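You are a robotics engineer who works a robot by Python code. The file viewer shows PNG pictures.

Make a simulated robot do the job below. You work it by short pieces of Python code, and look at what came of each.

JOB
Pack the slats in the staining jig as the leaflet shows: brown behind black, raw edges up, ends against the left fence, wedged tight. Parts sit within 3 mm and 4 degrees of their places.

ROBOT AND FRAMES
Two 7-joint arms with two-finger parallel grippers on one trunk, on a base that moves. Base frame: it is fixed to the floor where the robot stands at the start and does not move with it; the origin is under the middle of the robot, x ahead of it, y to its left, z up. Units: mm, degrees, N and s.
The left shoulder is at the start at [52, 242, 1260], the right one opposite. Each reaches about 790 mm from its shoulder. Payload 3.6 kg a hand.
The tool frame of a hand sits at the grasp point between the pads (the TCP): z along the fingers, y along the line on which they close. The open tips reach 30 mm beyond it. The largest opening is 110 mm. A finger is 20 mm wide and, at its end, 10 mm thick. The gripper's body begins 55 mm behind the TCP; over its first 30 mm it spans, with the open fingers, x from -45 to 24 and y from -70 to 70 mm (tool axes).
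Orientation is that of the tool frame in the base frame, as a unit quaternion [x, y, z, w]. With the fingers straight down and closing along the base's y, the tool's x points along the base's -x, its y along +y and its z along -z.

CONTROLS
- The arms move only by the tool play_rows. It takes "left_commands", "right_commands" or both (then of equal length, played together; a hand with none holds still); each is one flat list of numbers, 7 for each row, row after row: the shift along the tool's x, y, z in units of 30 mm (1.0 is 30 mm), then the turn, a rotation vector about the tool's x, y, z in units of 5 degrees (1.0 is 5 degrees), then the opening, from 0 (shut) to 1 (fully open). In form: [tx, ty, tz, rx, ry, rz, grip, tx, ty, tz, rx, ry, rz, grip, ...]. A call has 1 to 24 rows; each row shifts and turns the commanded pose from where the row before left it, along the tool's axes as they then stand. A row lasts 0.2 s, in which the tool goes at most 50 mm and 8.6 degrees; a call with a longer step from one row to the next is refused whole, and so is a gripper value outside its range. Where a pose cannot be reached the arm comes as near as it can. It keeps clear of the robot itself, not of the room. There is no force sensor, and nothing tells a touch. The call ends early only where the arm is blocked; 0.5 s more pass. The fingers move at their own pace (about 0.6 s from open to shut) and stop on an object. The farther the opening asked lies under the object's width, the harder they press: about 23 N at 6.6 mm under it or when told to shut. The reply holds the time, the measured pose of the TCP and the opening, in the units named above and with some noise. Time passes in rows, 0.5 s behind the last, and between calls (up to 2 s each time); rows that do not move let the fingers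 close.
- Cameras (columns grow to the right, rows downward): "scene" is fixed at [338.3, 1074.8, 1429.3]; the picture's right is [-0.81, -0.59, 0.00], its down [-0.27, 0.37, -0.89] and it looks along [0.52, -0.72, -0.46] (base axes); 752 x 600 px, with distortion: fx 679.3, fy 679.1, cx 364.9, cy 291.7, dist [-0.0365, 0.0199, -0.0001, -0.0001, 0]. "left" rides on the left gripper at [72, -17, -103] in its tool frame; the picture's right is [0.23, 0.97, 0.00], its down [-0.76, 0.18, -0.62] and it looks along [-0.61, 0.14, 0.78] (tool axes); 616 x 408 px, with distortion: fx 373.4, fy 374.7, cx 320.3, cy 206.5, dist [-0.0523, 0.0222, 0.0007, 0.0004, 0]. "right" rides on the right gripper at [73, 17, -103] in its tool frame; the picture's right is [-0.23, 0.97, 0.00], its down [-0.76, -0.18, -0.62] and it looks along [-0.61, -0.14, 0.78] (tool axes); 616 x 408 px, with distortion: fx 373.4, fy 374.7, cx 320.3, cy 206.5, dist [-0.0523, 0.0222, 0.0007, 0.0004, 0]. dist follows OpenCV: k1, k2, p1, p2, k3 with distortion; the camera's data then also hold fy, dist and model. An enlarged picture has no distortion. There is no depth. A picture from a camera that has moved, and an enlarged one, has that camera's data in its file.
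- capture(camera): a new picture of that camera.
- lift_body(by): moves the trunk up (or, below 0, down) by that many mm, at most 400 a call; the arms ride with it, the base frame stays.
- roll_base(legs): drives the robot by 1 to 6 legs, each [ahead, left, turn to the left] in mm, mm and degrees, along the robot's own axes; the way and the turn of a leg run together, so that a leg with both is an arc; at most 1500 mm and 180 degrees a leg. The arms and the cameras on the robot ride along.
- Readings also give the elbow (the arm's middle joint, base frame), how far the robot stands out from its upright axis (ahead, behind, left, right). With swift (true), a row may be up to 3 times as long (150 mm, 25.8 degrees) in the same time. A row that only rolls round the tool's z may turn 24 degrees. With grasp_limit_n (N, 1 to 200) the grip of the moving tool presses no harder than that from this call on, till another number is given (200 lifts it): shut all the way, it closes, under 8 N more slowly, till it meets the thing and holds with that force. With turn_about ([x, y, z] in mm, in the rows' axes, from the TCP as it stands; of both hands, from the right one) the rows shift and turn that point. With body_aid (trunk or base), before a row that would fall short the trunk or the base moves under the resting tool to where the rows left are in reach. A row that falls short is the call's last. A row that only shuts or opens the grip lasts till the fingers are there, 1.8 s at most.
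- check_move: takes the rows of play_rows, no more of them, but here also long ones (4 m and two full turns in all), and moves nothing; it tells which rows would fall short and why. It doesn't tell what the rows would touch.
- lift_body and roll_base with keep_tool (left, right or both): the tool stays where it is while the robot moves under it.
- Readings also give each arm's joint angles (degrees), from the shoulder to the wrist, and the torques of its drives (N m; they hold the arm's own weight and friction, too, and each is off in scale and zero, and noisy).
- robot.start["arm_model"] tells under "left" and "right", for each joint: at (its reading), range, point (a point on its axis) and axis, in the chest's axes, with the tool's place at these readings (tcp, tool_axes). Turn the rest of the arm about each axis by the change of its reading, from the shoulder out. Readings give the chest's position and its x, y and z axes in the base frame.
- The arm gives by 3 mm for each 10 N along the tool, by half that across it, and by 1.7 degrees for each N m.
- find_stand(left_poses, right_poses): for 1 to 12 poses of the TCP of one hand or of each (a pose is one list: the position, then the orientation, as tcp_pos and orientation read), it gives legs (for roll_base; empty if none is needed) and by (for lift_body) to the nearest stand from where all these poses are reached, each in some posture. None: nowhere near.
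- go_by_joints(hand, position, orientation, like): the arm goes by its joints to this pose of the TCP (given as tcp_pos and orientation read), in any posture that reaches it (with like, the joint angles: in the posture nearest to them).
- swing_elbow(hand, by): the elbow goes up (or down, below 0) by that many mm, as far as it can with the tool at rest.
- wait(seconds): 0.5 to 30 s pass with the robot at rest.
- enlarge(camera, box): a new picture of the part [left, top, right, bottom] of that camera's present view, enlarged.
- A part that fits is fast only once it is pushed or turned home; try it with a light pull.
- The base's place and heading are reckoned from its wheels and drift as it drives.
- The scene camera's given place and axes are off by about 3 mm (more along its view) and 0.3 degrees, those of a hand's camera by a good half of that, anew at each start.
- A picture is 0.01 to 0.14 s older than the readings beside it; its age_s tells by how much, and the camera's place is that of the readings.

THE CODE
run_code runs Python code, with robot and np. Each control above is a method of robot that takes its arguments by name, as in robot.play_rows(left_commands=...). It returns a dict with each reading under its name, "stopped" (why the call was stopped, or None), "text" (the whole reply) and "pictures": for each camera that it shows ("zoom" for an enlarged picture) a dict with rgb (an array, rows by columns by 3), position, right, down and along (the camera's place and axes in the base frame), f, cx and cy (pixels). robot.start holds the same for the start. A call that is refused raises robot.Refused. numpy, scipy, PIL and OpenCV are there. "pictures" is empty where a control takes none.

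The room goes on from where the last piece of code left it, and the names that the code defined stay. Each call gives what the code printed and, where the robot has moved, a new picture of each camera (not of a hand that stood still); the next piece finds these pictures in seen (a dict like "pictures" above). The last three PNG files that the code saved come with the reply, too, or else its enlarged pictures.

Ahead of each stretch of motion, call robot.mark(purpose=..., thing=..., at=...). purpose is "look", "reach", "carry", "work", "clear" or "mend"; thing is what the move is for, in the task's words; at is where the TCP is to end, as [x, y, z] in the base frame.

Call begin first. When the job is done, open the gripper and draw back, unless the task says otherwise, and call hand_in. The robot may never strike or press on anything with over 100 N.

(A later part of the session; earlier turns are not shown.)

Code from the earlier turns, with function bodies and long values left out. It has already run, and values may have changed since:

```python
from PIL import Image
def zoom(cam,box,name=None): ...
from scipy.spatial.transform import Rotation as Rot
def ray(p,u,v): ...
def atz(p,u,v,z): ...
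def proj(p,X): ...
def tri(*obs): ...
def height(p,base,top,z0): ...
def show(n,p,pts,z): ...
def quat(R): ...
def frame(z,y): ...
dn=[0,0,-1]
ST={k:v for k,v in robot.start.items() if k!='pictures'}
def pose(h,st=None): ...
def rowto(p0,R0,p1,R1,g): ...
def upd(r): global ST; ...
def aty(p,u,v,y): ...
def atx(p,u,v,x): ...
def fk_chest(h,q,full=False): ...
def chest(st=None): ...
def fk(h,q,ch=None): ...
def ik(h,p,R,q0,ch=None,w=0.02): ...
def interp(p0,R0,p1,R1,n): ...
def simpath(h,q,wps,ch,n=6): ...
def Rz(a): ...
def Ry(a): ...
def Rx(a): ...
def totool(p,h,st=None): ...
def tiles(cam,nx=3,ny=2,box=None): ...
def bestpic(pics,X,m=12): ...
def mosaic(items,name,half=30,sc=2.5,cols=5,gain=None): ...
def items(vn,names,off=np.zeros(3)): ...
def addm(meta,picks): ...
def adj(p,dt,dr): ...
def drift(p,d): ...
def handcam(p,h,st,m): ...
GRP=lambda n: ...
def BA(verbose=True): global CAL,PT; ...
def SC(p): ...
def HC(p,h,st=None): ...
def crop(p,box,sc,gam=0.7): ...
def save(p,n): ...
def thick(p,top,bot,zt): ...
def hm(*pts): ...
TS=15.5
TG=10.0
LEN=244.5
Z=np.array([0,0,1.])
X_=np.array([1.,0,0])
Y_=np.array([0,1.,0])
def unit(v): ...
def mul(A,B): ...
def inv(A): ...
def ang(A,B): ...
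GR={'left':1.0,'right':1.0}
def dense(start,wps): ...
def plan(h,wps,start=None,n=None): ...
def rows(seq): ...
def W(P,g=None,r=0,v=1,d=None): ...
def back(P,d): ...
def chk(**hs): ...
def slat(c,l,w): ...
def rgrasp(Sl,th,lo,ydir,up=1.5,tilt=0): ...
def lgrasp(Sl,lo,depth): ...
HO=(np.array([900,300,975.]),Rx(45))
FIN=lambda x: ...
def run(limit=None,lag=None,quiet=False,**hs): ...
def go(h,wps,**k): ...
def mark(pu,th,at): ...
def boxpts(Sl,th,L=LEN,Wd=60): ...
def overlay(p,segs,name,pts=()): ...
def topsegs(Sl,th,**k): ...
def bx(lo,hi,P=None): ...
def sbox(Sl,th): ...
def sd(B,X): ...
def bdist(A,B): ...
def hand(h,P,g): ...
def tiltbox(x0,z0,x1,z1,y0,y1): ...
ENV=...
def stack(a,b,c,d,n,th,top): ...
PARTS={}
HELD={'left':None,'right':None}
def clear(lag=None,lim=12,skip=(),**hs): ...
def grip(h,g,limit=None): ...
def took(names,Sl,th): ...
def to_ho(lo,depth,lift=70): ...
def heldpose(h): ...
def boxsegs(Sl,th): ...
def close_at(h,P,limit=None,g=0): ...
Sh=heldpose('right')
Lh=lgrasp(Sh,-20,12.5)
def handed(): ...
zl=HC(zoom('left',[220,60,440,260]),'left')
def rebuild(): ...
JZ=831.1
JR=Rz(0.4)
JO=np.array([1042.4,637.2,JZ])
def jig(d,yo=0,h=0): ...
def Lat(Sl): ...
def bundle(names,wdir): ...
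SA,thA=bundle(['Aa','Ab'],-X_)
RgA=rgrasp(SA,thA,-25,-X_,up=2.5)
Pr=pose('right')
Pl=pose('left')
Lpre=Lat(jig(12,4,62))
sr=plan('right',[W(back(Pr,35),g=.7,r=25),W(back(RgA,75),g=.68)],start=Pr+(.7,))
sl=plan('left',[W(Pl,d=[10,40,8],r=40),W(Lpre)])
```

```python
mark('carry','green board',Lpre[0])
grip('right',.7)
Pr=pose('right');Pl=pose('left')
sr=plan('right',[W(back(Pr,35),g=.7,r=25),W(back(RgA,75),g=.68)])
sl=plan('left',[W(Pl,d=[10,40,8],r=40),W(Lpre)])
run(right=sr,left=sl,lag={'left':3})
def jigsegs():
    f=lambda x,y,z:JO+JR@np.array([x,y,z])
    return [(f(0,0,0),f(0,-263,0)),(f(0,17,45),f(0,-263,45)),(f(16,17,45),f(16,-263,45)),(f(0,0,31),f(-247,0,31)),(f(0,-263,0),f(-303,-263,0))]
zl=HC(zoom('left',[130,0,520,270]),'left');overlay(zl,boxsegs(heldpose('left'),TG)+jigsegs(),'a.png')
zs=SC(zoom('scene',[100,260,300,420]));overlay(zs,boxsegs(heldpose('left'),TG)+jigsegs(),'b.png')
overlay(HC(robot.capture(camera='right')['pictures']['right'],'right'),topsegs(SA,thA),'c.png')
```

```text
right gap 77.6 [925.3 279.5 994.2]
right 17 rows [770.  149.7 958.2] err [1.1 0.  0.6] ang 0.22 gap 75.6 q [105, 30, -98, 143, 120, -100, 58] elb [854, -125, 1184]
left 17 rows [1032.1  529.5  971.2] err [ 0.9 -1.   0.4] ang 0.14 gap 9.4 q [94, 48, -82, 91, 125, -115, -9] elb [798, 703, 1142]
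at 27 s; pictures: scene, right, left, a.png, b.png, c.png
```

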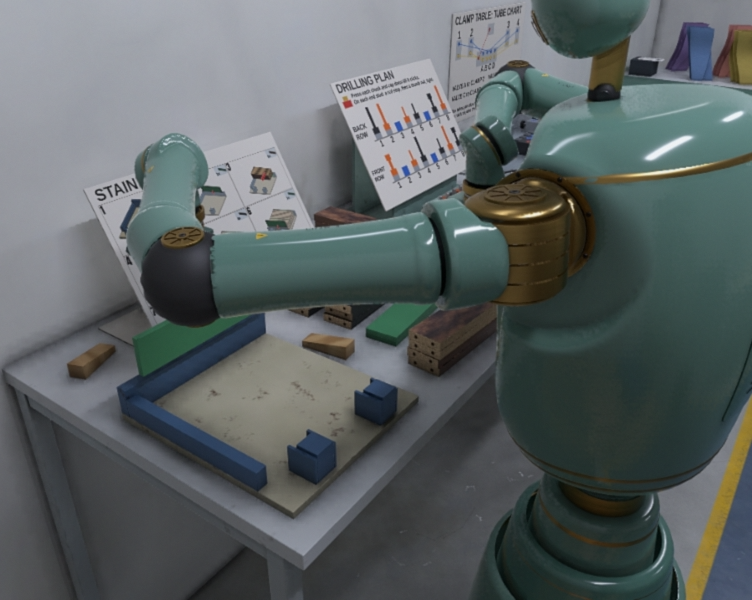

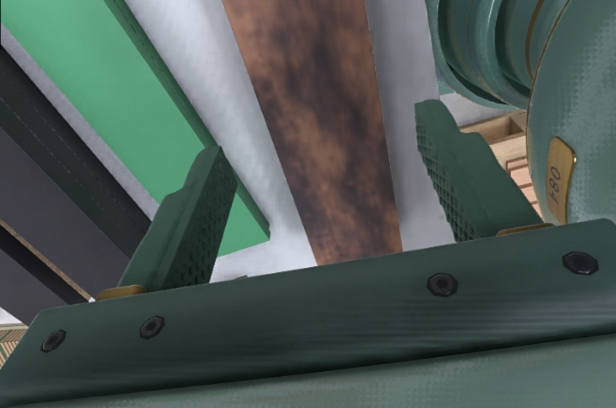

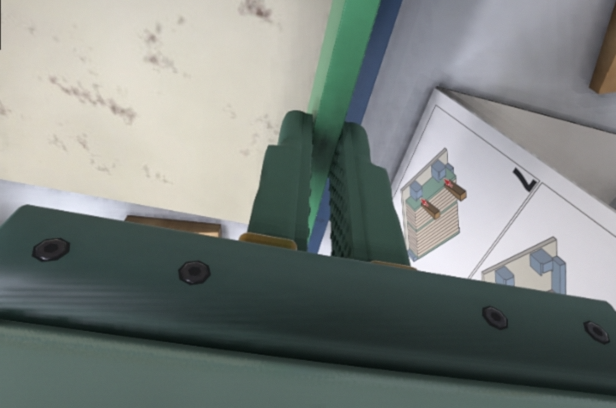

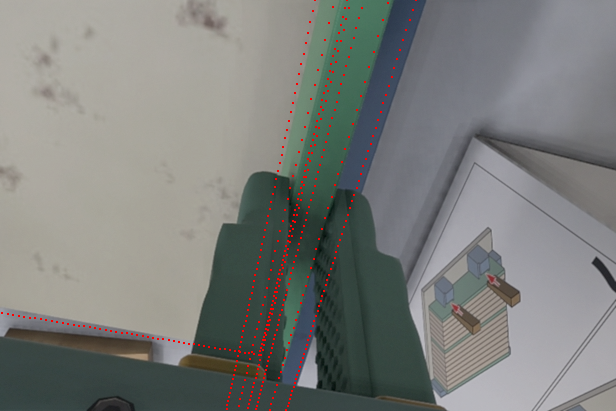

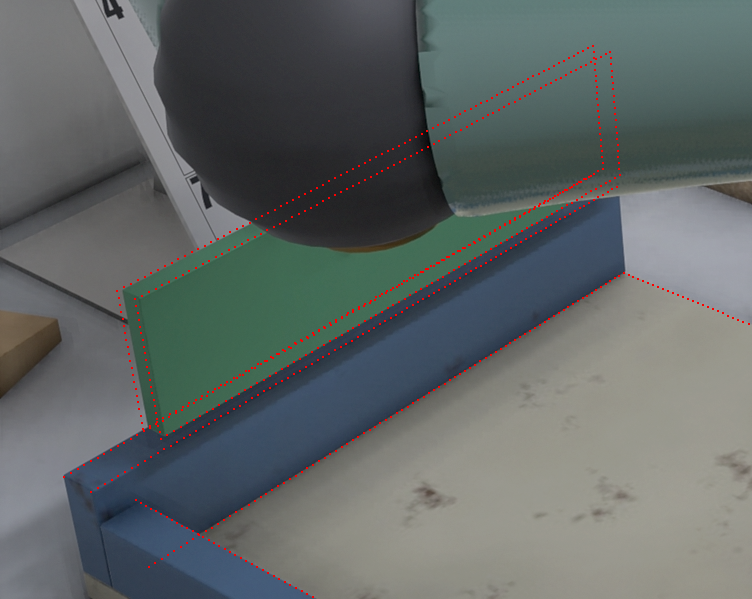

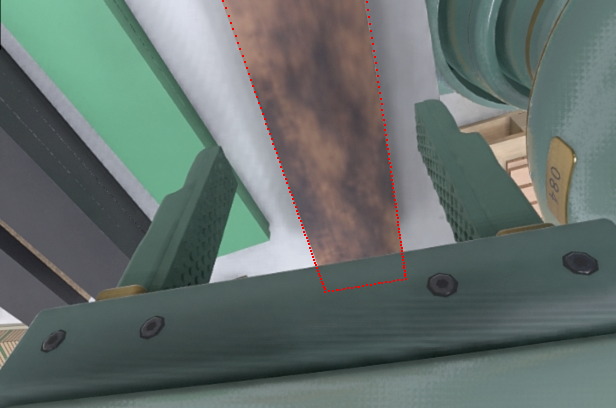

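```python
Lp=Lat(jig(5+3,3,-0.3))
mark('carry','green board',Lp[0])
go('left',[W(Lp,d=[0,0,15]),W(Lp,v=.25)])
zs=SC(zoom('scene',[110,335,200,425]));overlay(zs,boxsegs(heldpose('left'),TG)+jigsegs(),'a.png')
zs2=SC(zoom('scene',[220,285,290,345]));overlay(zs2,boxsegs(heldpose('left'),TG)+jigsegs(),'b.png')
zl=HC(zoom('left',[230,0,470,160]),'left');overlay(zl,boxsegs(heldpose('left'),TG)+jigsegs(),'c.png')
```

```text
left 4 rows [1035.5  531.7  910.1] err [0.4 0.1 1.6] ang 0.50 gap 9.4 q [86, 47, -81, 89, 115, -107, -15] elb [801, 704, 1111]
at 28 s; pictures: scene, left, a.png, b.png, c.png
```

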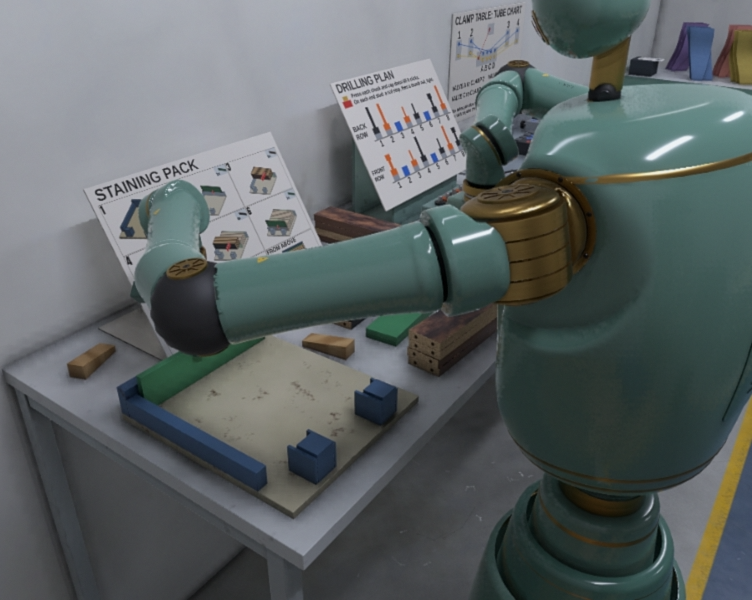

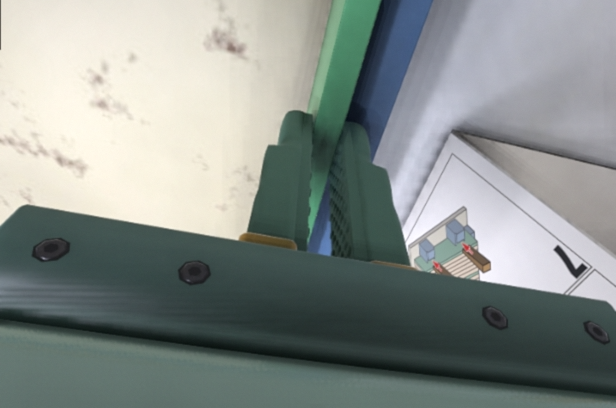

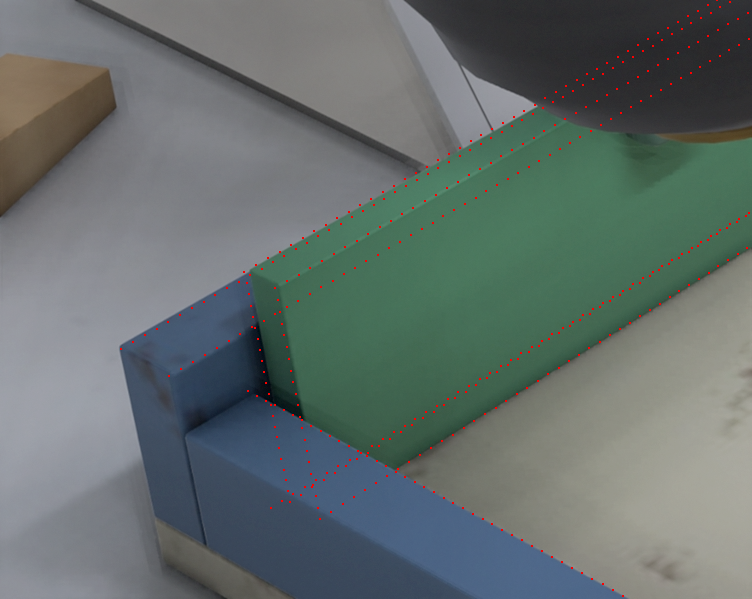

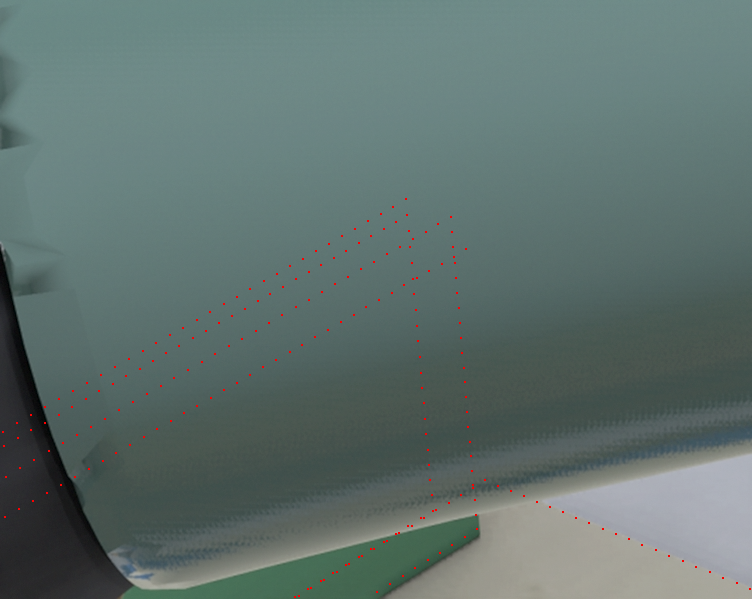

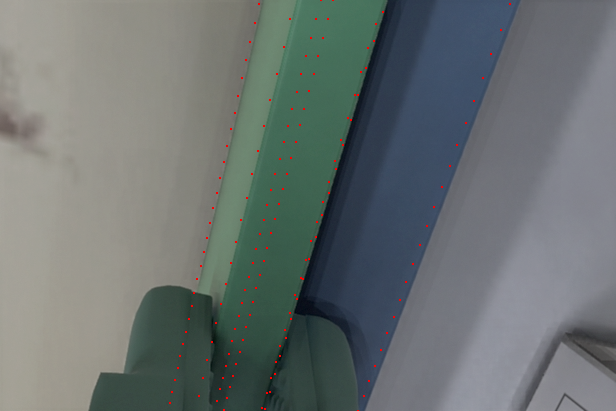

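```python
P=pose('left');tgt=(P[0]+np.array([4.2,5.3,-1.0]),Lp[1])
mark('work','green board',tgt[0])
go('left',[W(tgt,v=.05)],limit=8)
print(heldpose('left')[0],jig(5)[0],ST['left_joint torques'])
zs=SC(zoom('scene',[115,350,175,410]));overlay(zs,boxsegs(heldpose('left'),TG)+jigsegs(),'a.png')
zl=HC(zoom('left',[230,0,470,160]),'left');overlay(zl,boxsegs(heldpose('left'),TG)+jigsegs(),'c.png')
```

```text
left 3 rows [1037.3  535.9  910. ] err [-2.4 -1.1  0.9] ang 0.46 gap 9.7 q [86, 47, -81, 87, 116, -108, -16] elb [802, 698, 1109]
[1037.1  516.   862.4] [1038.3  514.9  861.1] [15.51, 4.57, 6.58, -0.79, -1.27, -0.45, -0.03]
at 29 s; pictures: scene, left, a.png, c.png
```

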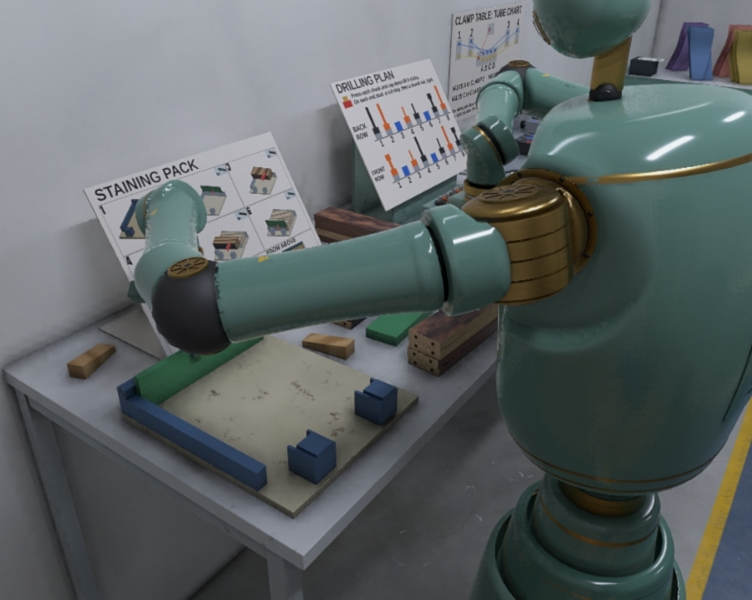

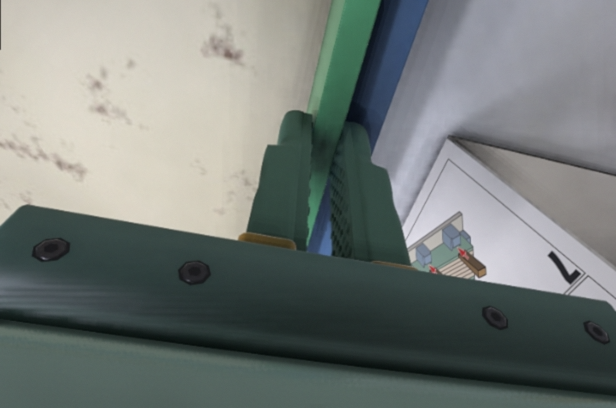

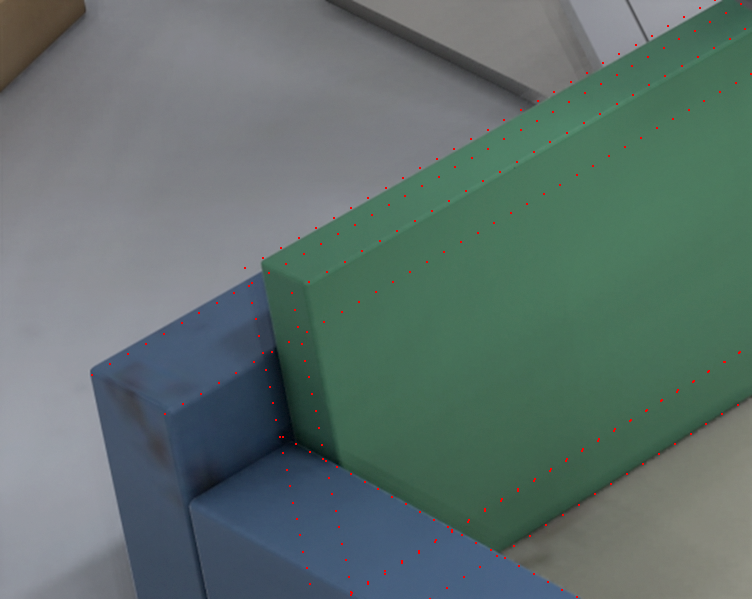

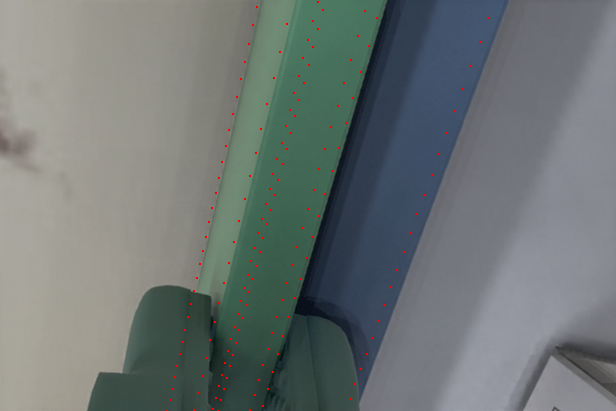

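```python
JO=np.array([1041.8,636.8,832.0])
def setpack(d): ENV['pack']=bx([-d,-LEN-1,0],[0,0,60],(JO,JR))
PACK=10.0;setpack(PACK)
mark('clear','green board',pose('left')[0]+[0,0,40])
grip('left',24/110,limit=200);HELD['left']=None
def preho(lo,th,depth=22): return back(lgrasp(HO,lo,depth),55),(th+26)/110
Pl=pose('left');Lq,gq=preho(20,thA)
sl=plan('left',[W(Pl,d=[0,0,18],v=.4),W(Pl,d=[-10,0,60],r=35),W(Lq,g=gq)])
sr=plan('right',[W(back(RgA,35)),W(RgA,v=.35)])
clear(left=sl,right=sr,lag={'right':6},lim=8)
mark('reach','brown slats',RgA[0])
run(left=sl,right=sr,lag={'right':6})
overlay(HC(zoom('right',[150,0,500,260]),'right'),topsegs(SA,thA),'a.png')
```

```text
left gap 23.9 [1039.7  538.1  906.9]
rows 15 near: {'l.tip-1/pack': (4.8, 1), 'r.tip+1/Aa': (7.4, 15), 'r.tip-1/Aa': (7.4, 15), 'r.tip+1/Ab': (7.4, 15), 'r.tip-1/Ab': (7.4, 15), 'r.fing+1/Aa': (7.4, 15), 'r.fing-1/Aa': (7.4, 15), 'r.tip+1/Ac': (7.8, 11), 'r.tip-1/Ac': (7.8, 11)}
left 15 rows [ 919.2  363.7 1043.2] err [-0.8 -2.1  2.4] ang 0.46 gap 56.9 q [99, 58, -85, 120, 133, -64, 73] elb [760, 739, 1159]
right 15 rows [769.  150.4 884.3] err [0.1 0.7 1.7] ang 0.22 gap 75.6 q [93, 30, -104, 141, 103, -101, 58] elb [852, -125, 1115]
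at 33 s; pictures: scene, right, left, a.png
```

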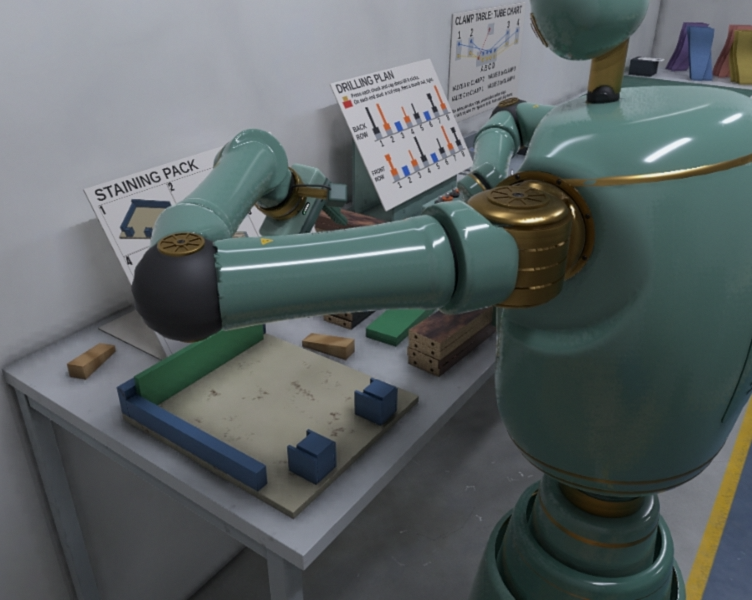

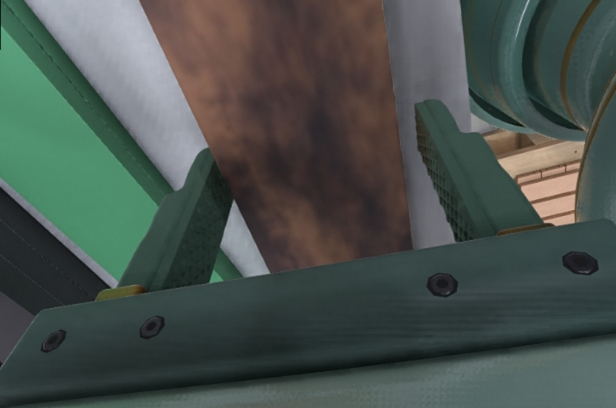

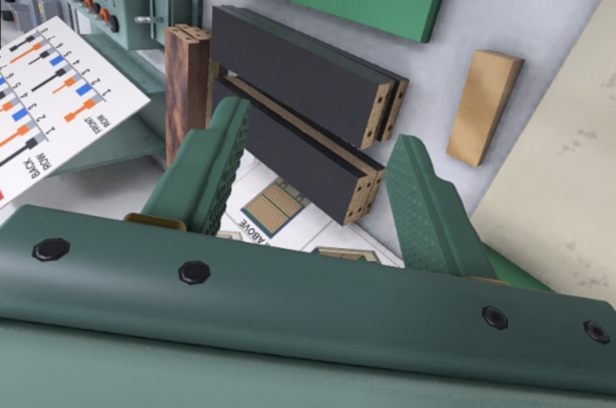

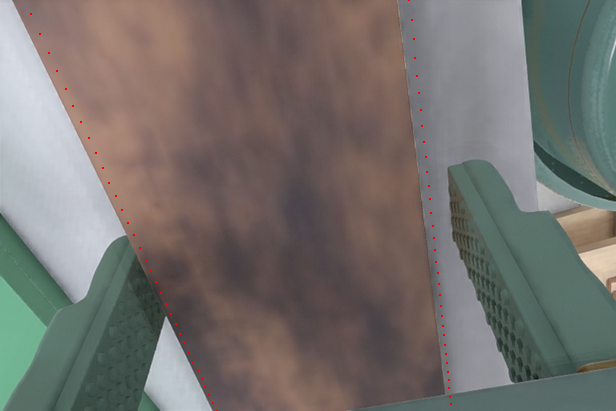

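```python
SA=(SA[0]+[1.4,0,0],SA[1]);RgA=rgrasp(SA,thA,-25,-X_,up=3)
close_at('right',RgA)
took(['Aa','Ab'],SA,thA)
Rh,Lh,sr=to_ho(20,22,lift=55)
clear(right=sr,lim=20)
print(chk(right=[W(pose('right'),d=[0,0,55]),W(Rh)]))
```

```text
right gap 60.1 err [-0.7 -0.7  0.3] ang 0.29
rows 14 near: {'r.load/Ac': (15.3, 1), 'r.body/chest': (17.8, 1), 'r.tip+1/Ac': (18.6, 1), 'r.tip-1/Ac': (18.7, 1)}
every row is in reach
at 34 s; pictures: scene, right
```

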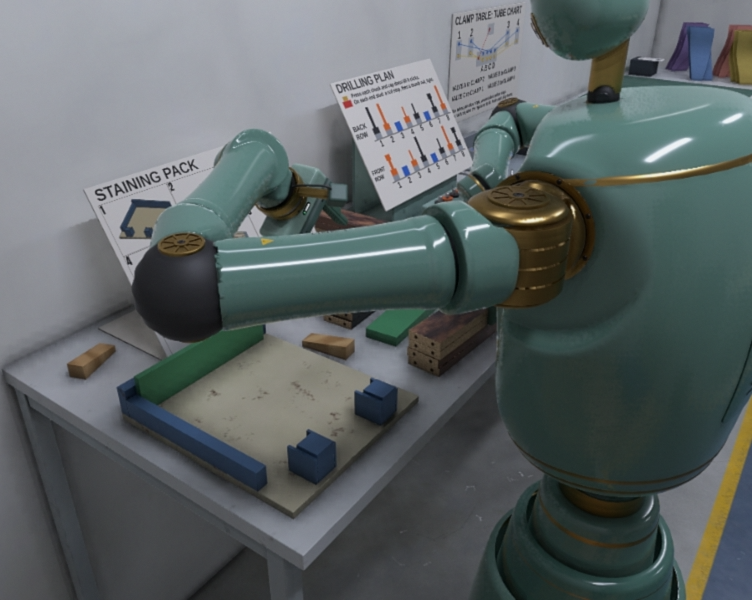

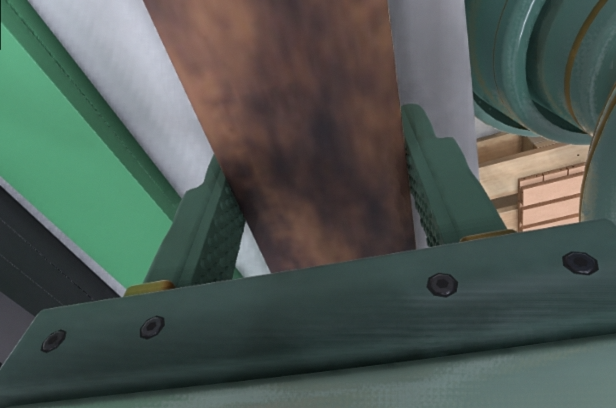

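```python
mark('carry','brown slats',Rh[0])
run(right=sr)
overlay(HC(zoom('left',[130,20,520,280]),'left'),boxsegs(heldpose('right'),thA),'a.png')
```

```text
right 14 rows [875.8 287.2 985.9] err [ 1.5 -0.2 -1.7] ang 0.42 gap 60.1 q [88, 32, -84, 123, 98, -58, 104] elb [844, -129, 1100]
at 38 s; pictures: scene, right, a.png
```

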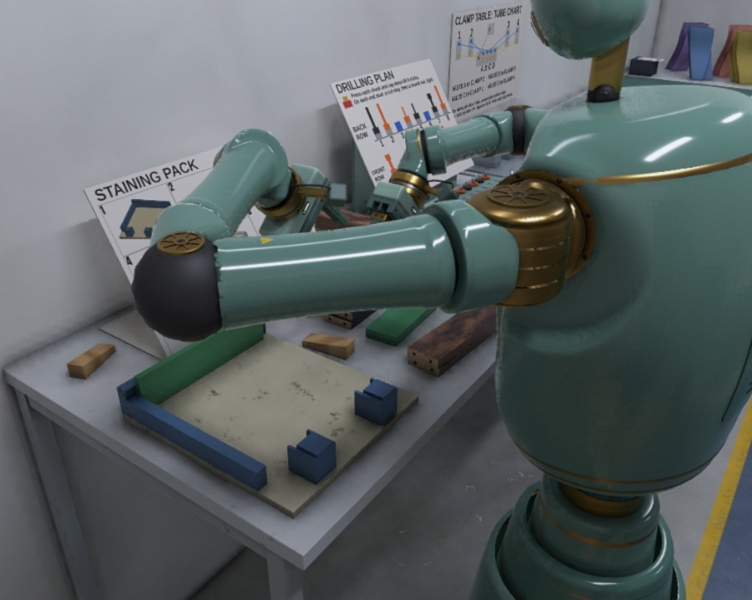

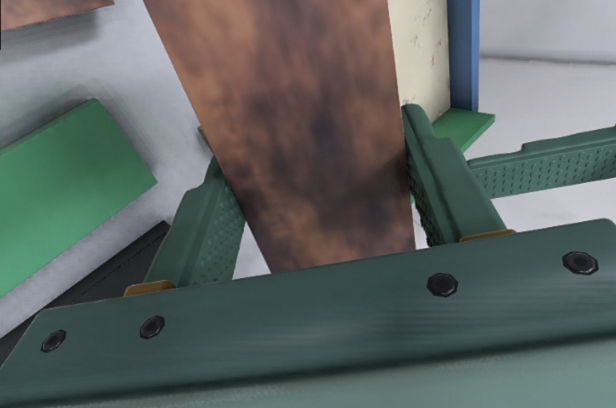

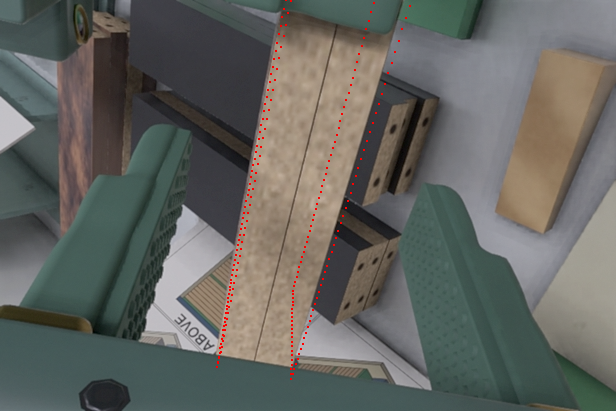

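```python
def takeover(name,lo,depth,dn=0):
    rel=HELD['right'][0];rel[0][:]=rel[0]+rel[1][:,2]*dn
    Lh=lgrasp(heldpose('right'),lo,depth);mark('reach',name,Lh[0])
    sl=plan('left',[W(back(Lh,25)),W(Lh,v=.4)]);clear(left=sl,lim=7)
    run(left=sl);close_at('left',lgrasp(heldpose('right'),lo,depth));th=HELD['right'][1];handed()
    overlay(HC(zoom('left',[200,0,460,260]),'left'),boxsegs(heldpose('left'),th),'a.png')
takeover('brown slats',20,22,dn=1.2)
```

```text
rows 4 near: {}
left 4 rows [ 922.1  327.  1000.7] err [ 0.6  1.1 -0.1] ang 0.35 gap 56.9 q [95, 52, -88, 120, 121, -57, 76] elb [785, 716, 1138]
left gap 30.3 err [ 2.1 -0.  -1.1] ang 0.40
in left [22.4 -0.9 36.9] ang [-0.1  0.   0.4]
at 44 s; pictures: scene, left, a.png
```

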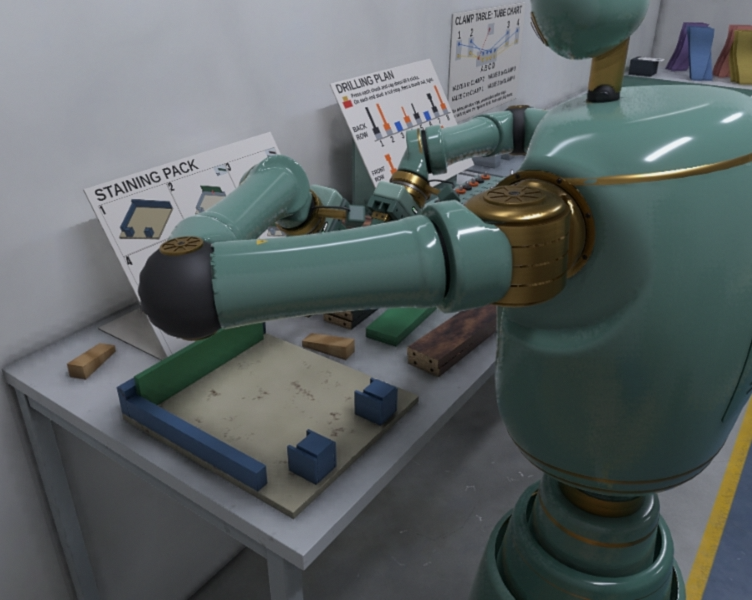

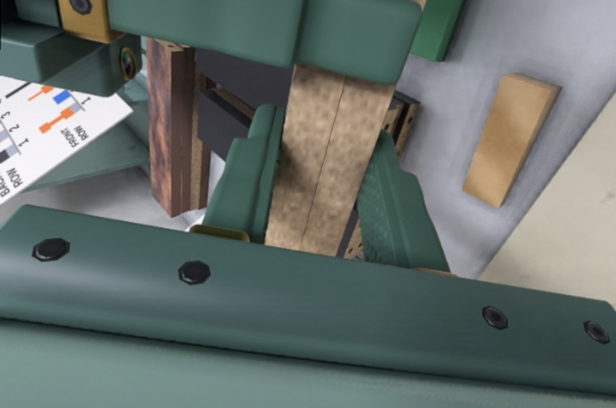

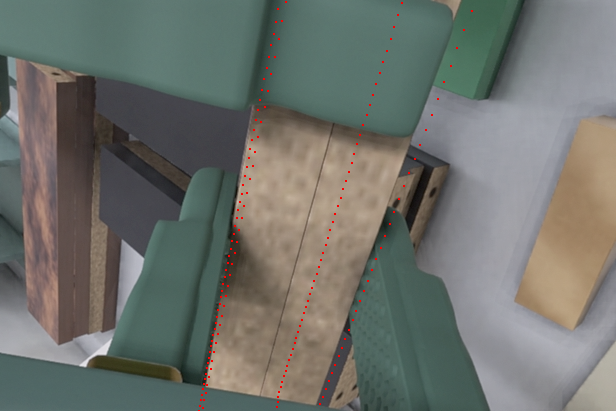

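```python
zt=totool(HC(zoom('left',[200,0,460,260]),'left'),'left')
for z in(6.9,9):print(z,[atz(zt,u,v,z) for u,v in[(253,108),(208,385),(411,136),(320,402)]])
print(HELD['left'][0][1].round(3).tolist())
TS=15.4
SB,thB=bundle(['Ac','Ad'],X_);SB=(SB[0]+[1.2,1.5,0],SB[1]);RgB=rgrasp(SB,thB,25,-X_,up=3)
def leave(name,Lpre,Rpre,gR,lim=12,via=None):
    mark('carry',name,Lpre[0]);th=HELD['left'][1]
    grip('right',.7);Pr=pose('right');Pl=pose('left')
    sr=plan('right',[W(back(Pr,th+28),g=.7,r=22)]+(via or [])+[W(Rpre,g=gR)])
    sl=plan('left',[W(Pl,d=[0,40,8],r=40),W(Lpre)])
    clear(right=sr,left=sl,lag={'left':3},lim=lim);run(right=sr,left=sl,lag={'left':3})
GAP=17
Lpre=Lat(jig(PACK+GAP+thA/2,4,72))
leave('brown slats',Lpre,back(RgB,70),.68)
def packsegs():
    f=lambda x,y,z:JO+JR@np.array([x,y,z]);d=-PACK
    return [(f(d,0,60),f(d,-LEN,60)),(f(d,0,0),f(d,-LEN,0)),(f(0,0,60),f(d,0,60)),(f(0,-LEN,60),f(d,-LEN,60)),(f(0,0,30),f(-247,0,30))]
def lookjig(held=True,sbox_=(105,320,285,464)):
    sg=packsegs()+(boxsegs(heldpose('left'),HELD['left'][1]) if held else [])
    global zl,zs
    zl=HC(zoom('left',[130,0,520,270]),'left');overlay(zl,sg,'a.png')
    zs=SC(zoom('scene',list(sbox_)));overlay(zs,sg,'b.png')
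lookjig()
```

```text
6.9 [array([ 33.8, -17.5,   6.9]), array([-40. , -15.8,   6.9]), array([35.4, 13.2,  6.9]), array([-39.5,  14.7,   6.9])]
9 [array([ 33.1, -17.5,   9. ]), array([-42. , -15.8,   9. ]), array([34.8, 13.8,  9. ]), array([-41.5,  15.3,   9. ])]
[[-1.0, -0.001, 0.007], [-0.007, -0.001, -1.0], [0.001, -1.0, 0.001]]
right gap 76.8 [874.1 287.7 986.4]
rows 17 near: {'l.load/r.tip+1': (7.6, 1), 'l.load/r.tip-1': (9.2, 1)}
right 17 rows [769.1 150.5 922.3] err [-1.  -0.7  0.2] ang 0.41 gap 75.6 q [98, 30, -100, 143, 112, -103, 61] elb [857, -120, 1143]
left 17 rows [1000.9  488.5  969.2] err [ 0.3  0.6 -1.7] ang 0.55 gap 30.3 q [97, 47, -86, 100, 126, -113, 0] elb [806, 700, 1147]
at 53 s; pictures: scene, right, left, a.png, b.png
```

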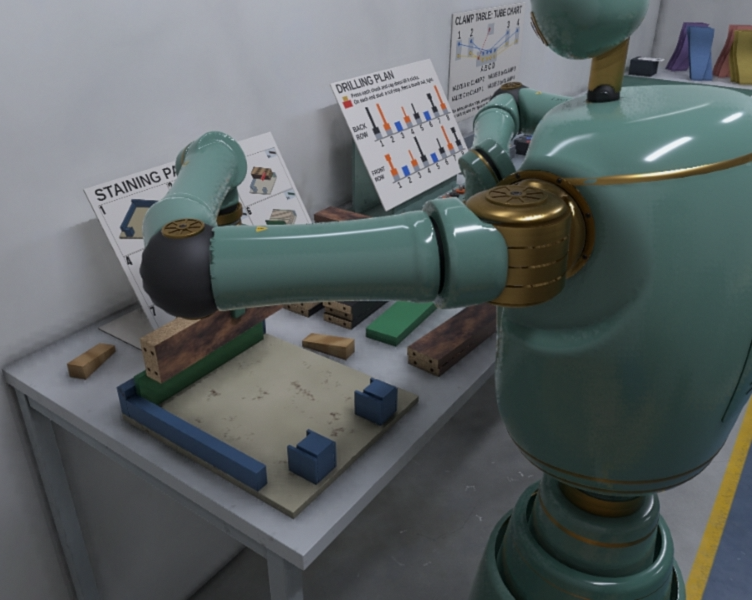

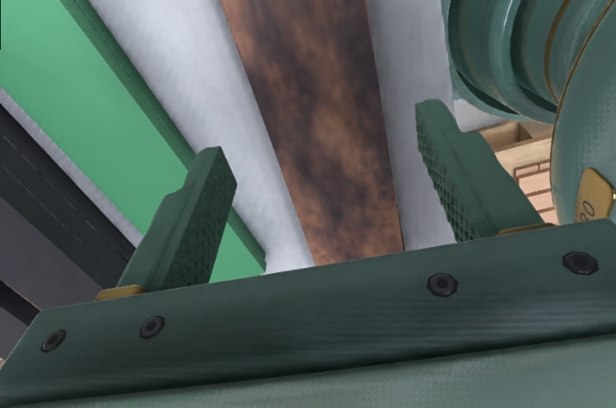

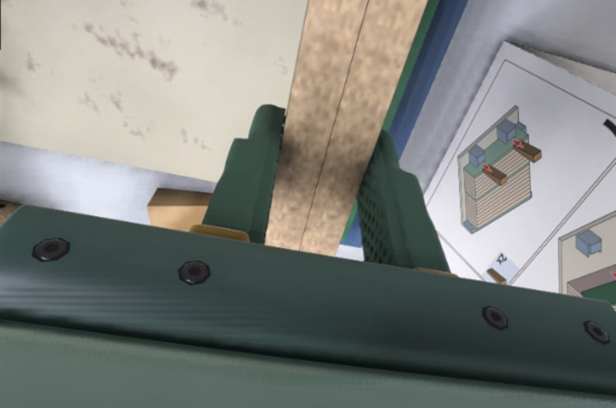

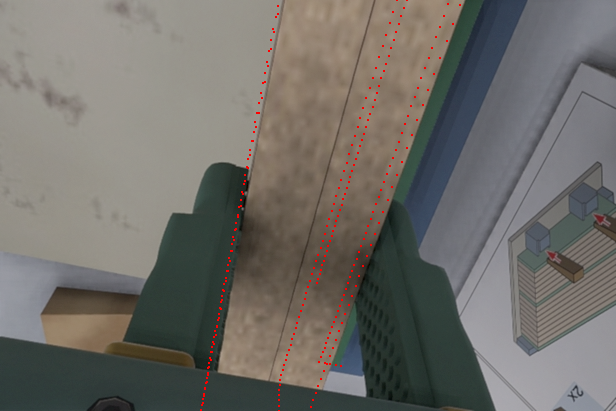

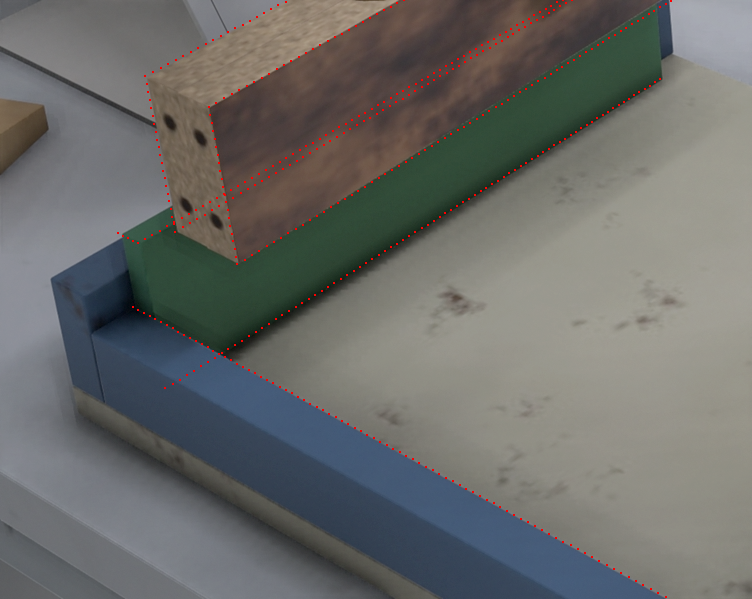

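```python
def setdown(name,gap=None,yo=4,over=1.8,dy=0):
    th=HELD['left'][1];d=PACK+(gap or GAP)+th/2;Lp=Lat(jig(d,yo-dy,0.0));mark('carry',name,Lp[0])
    go('left',[W(Lp,d=[0,0,14]),W(Lp,v=.25)])
    P=pose('left');tgt=(np.r_[P[0][0],Lp[0][1]+yo+over,P[0][2]],Lp[1]);mark('work',name,tgt[0])
    go('left',[W(tgt,v=.06)],limit=8)
    print('held centre',heldpose('left')[0],'model',jig(d)[0])
def pushpose(d,tilt=18,low=6,yo=0,g=0):
    "leading edge of the back finger's tip d in front of the back fence"
    R=JR@Ry(-tilt)@frame(dn,X_);lead=R@np.array([0,g/2+10,29.3]);lo=R@np.array([0,-g/2-10,30])
    p=JO+JR@np.array([-d,-LEN/2-yo,0]);return (np.array([p[0]-lead[0],p[1]-lead[1],JO[2]+low-lo[2]]),R)
def pushplan(th,Sl,over=1.8,tilt=18):
    P=pose('left');d0=-(JR.T@(Sl[0]-JO))[0]+th/2;Pe=pushpose(PACK+th-over,tilt)
    return Pe,plan('left',[W(P,d=[0,0,36],r=10,v=.6),W(pushpose(d0+14,tilt*.6,low=70),g=.05,r=22),W(pushpose(d0+8,tilt),g=0,r=8,v=.7),W(Pe,v=.18)])
setdown('brown slats')
lookjig(sbox_=(110,345,200,417))
```

```text
left 4 rows [1000.5  487.1  898.9] err [-0.1 -0.8 -0. ] ang 0.27 gap 30.3 q [88, 46, -86, 99, 114, -105, -4] elb [802, 697, 1110]
left 3 rows [1001.4  491.3  900.5] err [ 0.9 -2.4  1.6] ang 0.09 gap 30.6 q [88, 47, -86, 99, 114, -105, -5] elb [801, 697, 1109]
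held centre [1001.1  513.7  863.6] model [1000.2  514.3  862. ]
at 56 s; pictures: scene, left, a.png, b.png
```

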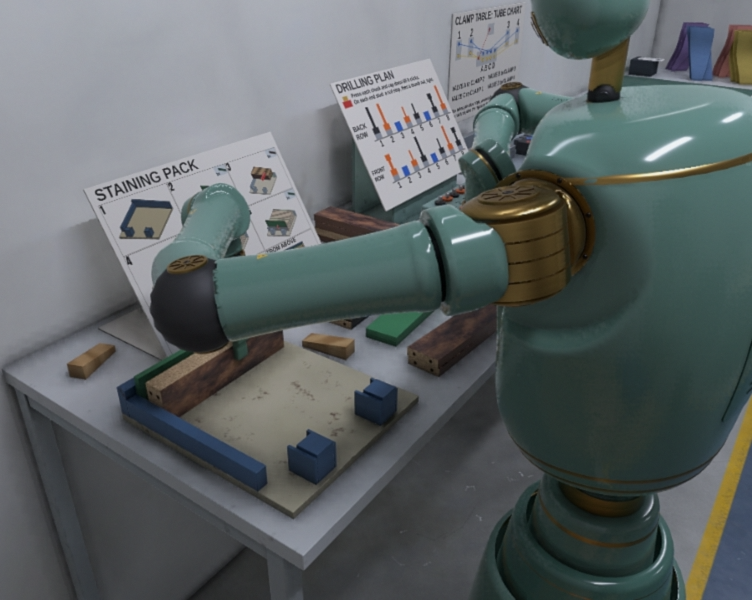

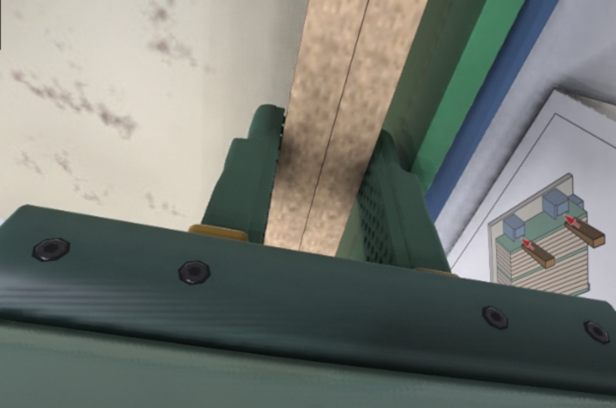

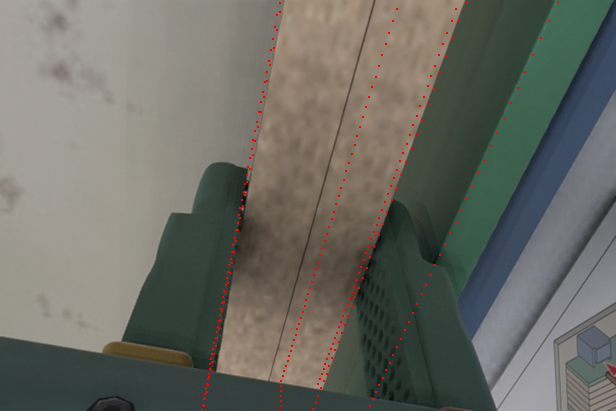

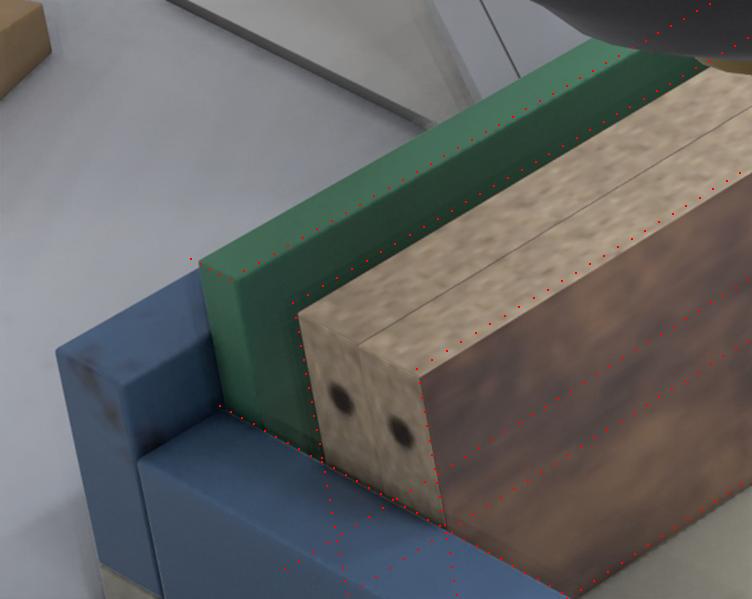

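```python
def release_push(name,over=1.8,tilt=18,op=6):
    global PACK
    th=HELD['left'][1];Sl=heldpose('left');mark('work',name,pushpose(PACK+th,tilt)[0])
    grip('left',(th+op)/110,limit=200);HELD['left']=None;ENV['new']=sbox(Sl,th)
    Pe,sl=pushplan(th,Sl,over,tilt);clear(left=sl[:-5],lim=6);ENV.pop('new')
    run(left=sl);PACK+=th;setpack(PACK)
    p,R=pose('left');print('tip d',-(JR.T@(p+R@[0,10,29.3]-JO))[0],'pack',PACK)
release_push('brown slats')
lookjig(held=False,sbox_=(110,310,300,462))
```

```text
left gap 36.5 [1002.5  494.1  900.2]
rows 3 near: {'l.tip-1/new': (1.6, 1), 'l.tip+1/pack': (1.8, 1), 'l.tip+1/new': (4.2, 1)}
STOPPED stopped in row 7 (left hand): the arm was blocked; the commanded pose is now the measured one
t: 58.9
left_tcp_pos: [962.8, 513.4, 894.5]
left_orientation: [0.696, 0.699, 0.112, 0.118]
left_finger_gap: 30.7
left_joint angles: [79.8, 61.1, -83.0, 121.7, 87.0, -91.7, 0.3]
left_joint torques: [10.84, 4.39, 7.09, 1.69, -0.14, 0.02, -0.02]
left_elbow: [735.7, 751.6, 1101.3]
right_tcp_pos: [766.9, 149.9, 922.8]
right_orientation: [-0.676, 0.737, -0.003, 0.001]
right_finger_gap: 75.6
right_joint angles: [97.9, 29.9, -99.6, 142.9, 112.4, -102.8, 60.6]
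right_joint torques: [10.64, -0.79, 4.97, 1.48, -0.12, 0.04, 0.04]
right_elbow: [857.6, -123.1, 1142.8]
left joints allow a turn about the tool's z of: [170.0, -170.0]
trunk travel left (down, up): [-276.0, 487.0]
robot x, y, heading: [488.2, 246.1, 0.2]
stands out: [510.0, 302.0, 567.0, 439.0]
chest position: [550.2, 248.3, 1161.4]
chest axes: [[0.9853, 0.0017, -0.1707], [-0.0017, 1.0, 0.0001], [0.1707, 0.0002, 0.9853]]
stopped in row 7 (left hand): the arm was blocked; the commanded pose is now the measured one
Traceback (most recent call last):
  File "code47", line 8, in <module>
    release_push('brown slats')
    ~~~~~~~~~~~~^^^^^^^^^^^^^^^
  File "code47", line 6, in release_push
    run(left=sl);PACK+=th;setpack(PACK)
    ~~~^^^^^^^^^
  File "code27", line 13, in run
    if r['stopped']: print(r['text']);raise RuntimeError('stopped')
                                      ^^^^^^^^^^^^^^^^^^^^^^^^^^^^^
RuntimeError: stopped
at 59 s; pictures: scene, left
```

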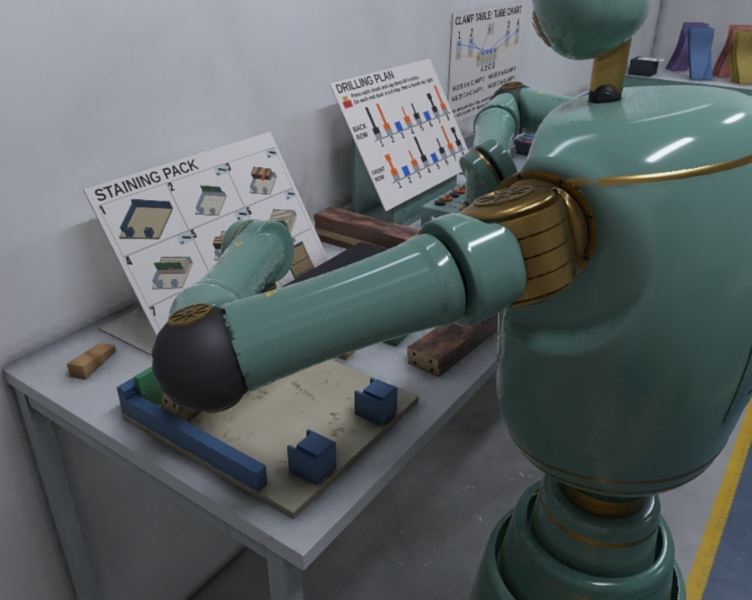

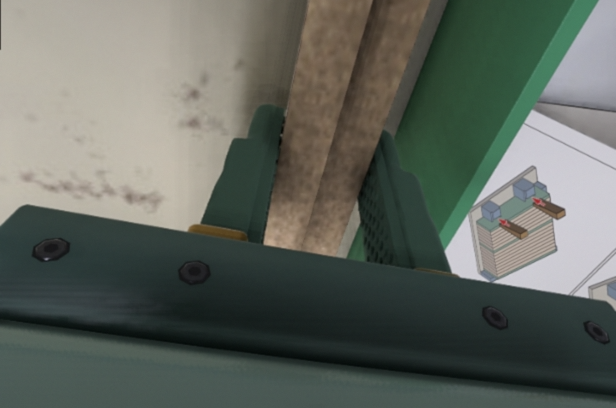

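```python
GR['left']=0
zs=SC(zoom('scene',[105,340,435,520]));overlay(zs,jigsegs(),'b.png',[PT['Jnl'],PT['Jnr'],PT['Lni'],PT['Lno']])
zs2=SC(zoom('scene',[110,360,230,440]));overlay(zs2,packsegs(),'c.png')
zl=HC(zoom('left',[200,0,616,270]),'left');overlay(zl,packsegs(),'a.png')
print(np.degrees(Rot.from_matrix(pose('left')[1]@(JR@frame(dn,X_)).T).as_rotvec()))
```

```text
[ -0.4 -18.7  -0.2]
at 59 s; pictures: b.png, c.png, a.png
```

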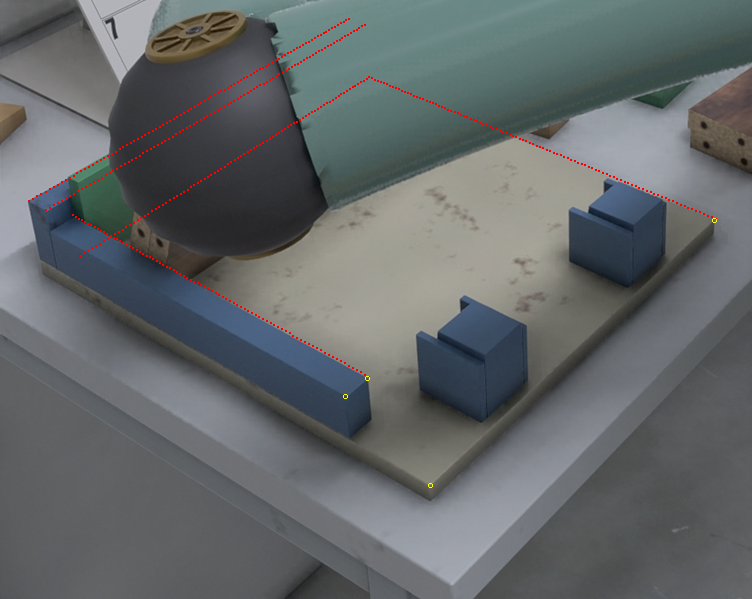

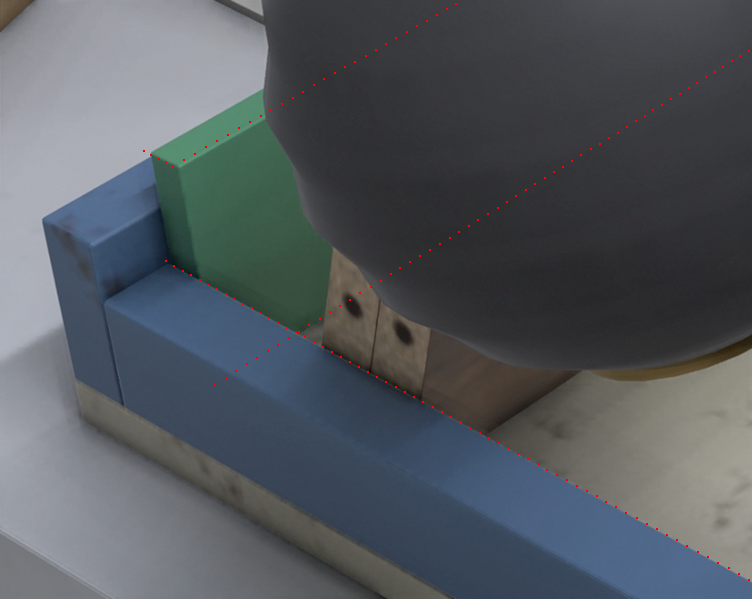

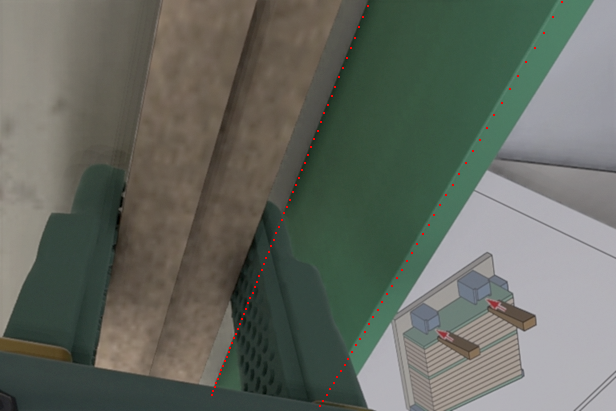

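```python
def at_t(s,t):
    t=float(np.clip(t,0,len(s)-1));i=min(int(t),len(s)-2) if len(s)>1 else 0
    if len(s)==1:return s[0]
    a,b=s[i],s[i+1];u=t-i
    return a[0]+(b[0]-a[0])*u,a[1]@Rot.from_rotvec(Rot.from_matrix(a[1].T@b[1]).as_rotvec()*u).as_matrix(),b[2] if u>0 else a[2]
def gsim(s,ts,delay):
    g=s[0][2];out=[]
    for k,t in enumerate(ts):
        aim=at_t(s,t-delay)[2];dt=ts[1]-ts[0];g+=np.clip(aim-g,-dt/3,dt/3);out.append(g)
    return out
def clear(lag=None,lim=12,skip=(),upto=None,**hs):
    seqs={h:[pose(h)+(GR[h],)] for h in('left','right')}
    for h,s in hs.items(): seqs[h]=[s[0]]*(1+(lag or {}).get(h,0))+s[1:]
    n=max(len(s) for s in seqs.values());best={};env={**ENV,**{k:sbox(*v) for k,v in PARTS.items()}}
    ts=np.arange(0,(upto or n+1.5),0.5);Gs={h:[gsim(s,ts,d) for d in(0.15,2.5)] for h,s in seqs.items()}
    for k,t in enumerate(ts):
        O={}
        for h,s in seqs.items():
            p=np.mean([at_t(s,t-1.3+e)[0] for e in(-.9,-.3,.3,.9)],0);R=at_t(s,t-1.3)[1];O[h]={}
            for j,g in enumerate({max(G[k]*110,HELD[h][2] if HELD[h] else 0) for G in Gs[h]}):
                O[h].update({(a if a[:3] not in('tip','fin') else a+' '*j):b for a,b in hand(h,(p,R),g).items()})
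            if HELD[h]: O[h]['load']=sbox(mul((p,R),HELD[h][0]),HELD[h][1])
        prs=[((h[0]+'.'+a.strip(),b),A,B) for h in hs for a,A in O[h].items() for b,B in env.items()]+[(('l.'+a.strip(),'r.'+b.strip()),A,B) for a,A in O['left'].items() for b,B in O['right'].items()]
        for key,A,B in prs:
            if key[1] in skip: continue
            d=bdist(A,B)
            if d<lim and d<best.get(key,(1e9,))[0]-.05: best[key]=(round(float(d),1),float(t))
    print('rows',n-1,'near:',{a+'/'+b:v for (a,b),v in sorted(best.items(),key=lambda x:x[1])[:9]})
    return min([v[0] for v in best.values()]+[lim])
P=pose('left');piv=P[0]+P[1]@[0,-15.4,60.8];print(piv)
Ru=JR@frame(dn,X_);seq=[P+(0,)]
for k,(pp,RR) in enumerate(interp(piv,P[1],piv+[8,0,0.6],Ru,6)): seq.append((pp-RR@[0,-15.4,60.8],RR,0))
mark('mend','brown slats',seq[-1][0])
run(left=seq,limit=5)
HELD['left']=((np.array([1.,0,30.8]),np.array([[-1,0,0],[0,0,-1],[0,-1,0.]])),2*TS,2*TS)
lookjig(sbox_=(110,330,260,450))
```

```text
[967.7 512.8 832. ]
left 6 rows [991.8 514.6 893.8] err [0.7 1.6 0.4] ang 0.54 gap 30.5 q [86, 51, -85, 101, 113, -104, -7] elb [784, 716, 1106]
at 62 s; pictures: scene, left, a.png, b.png
```

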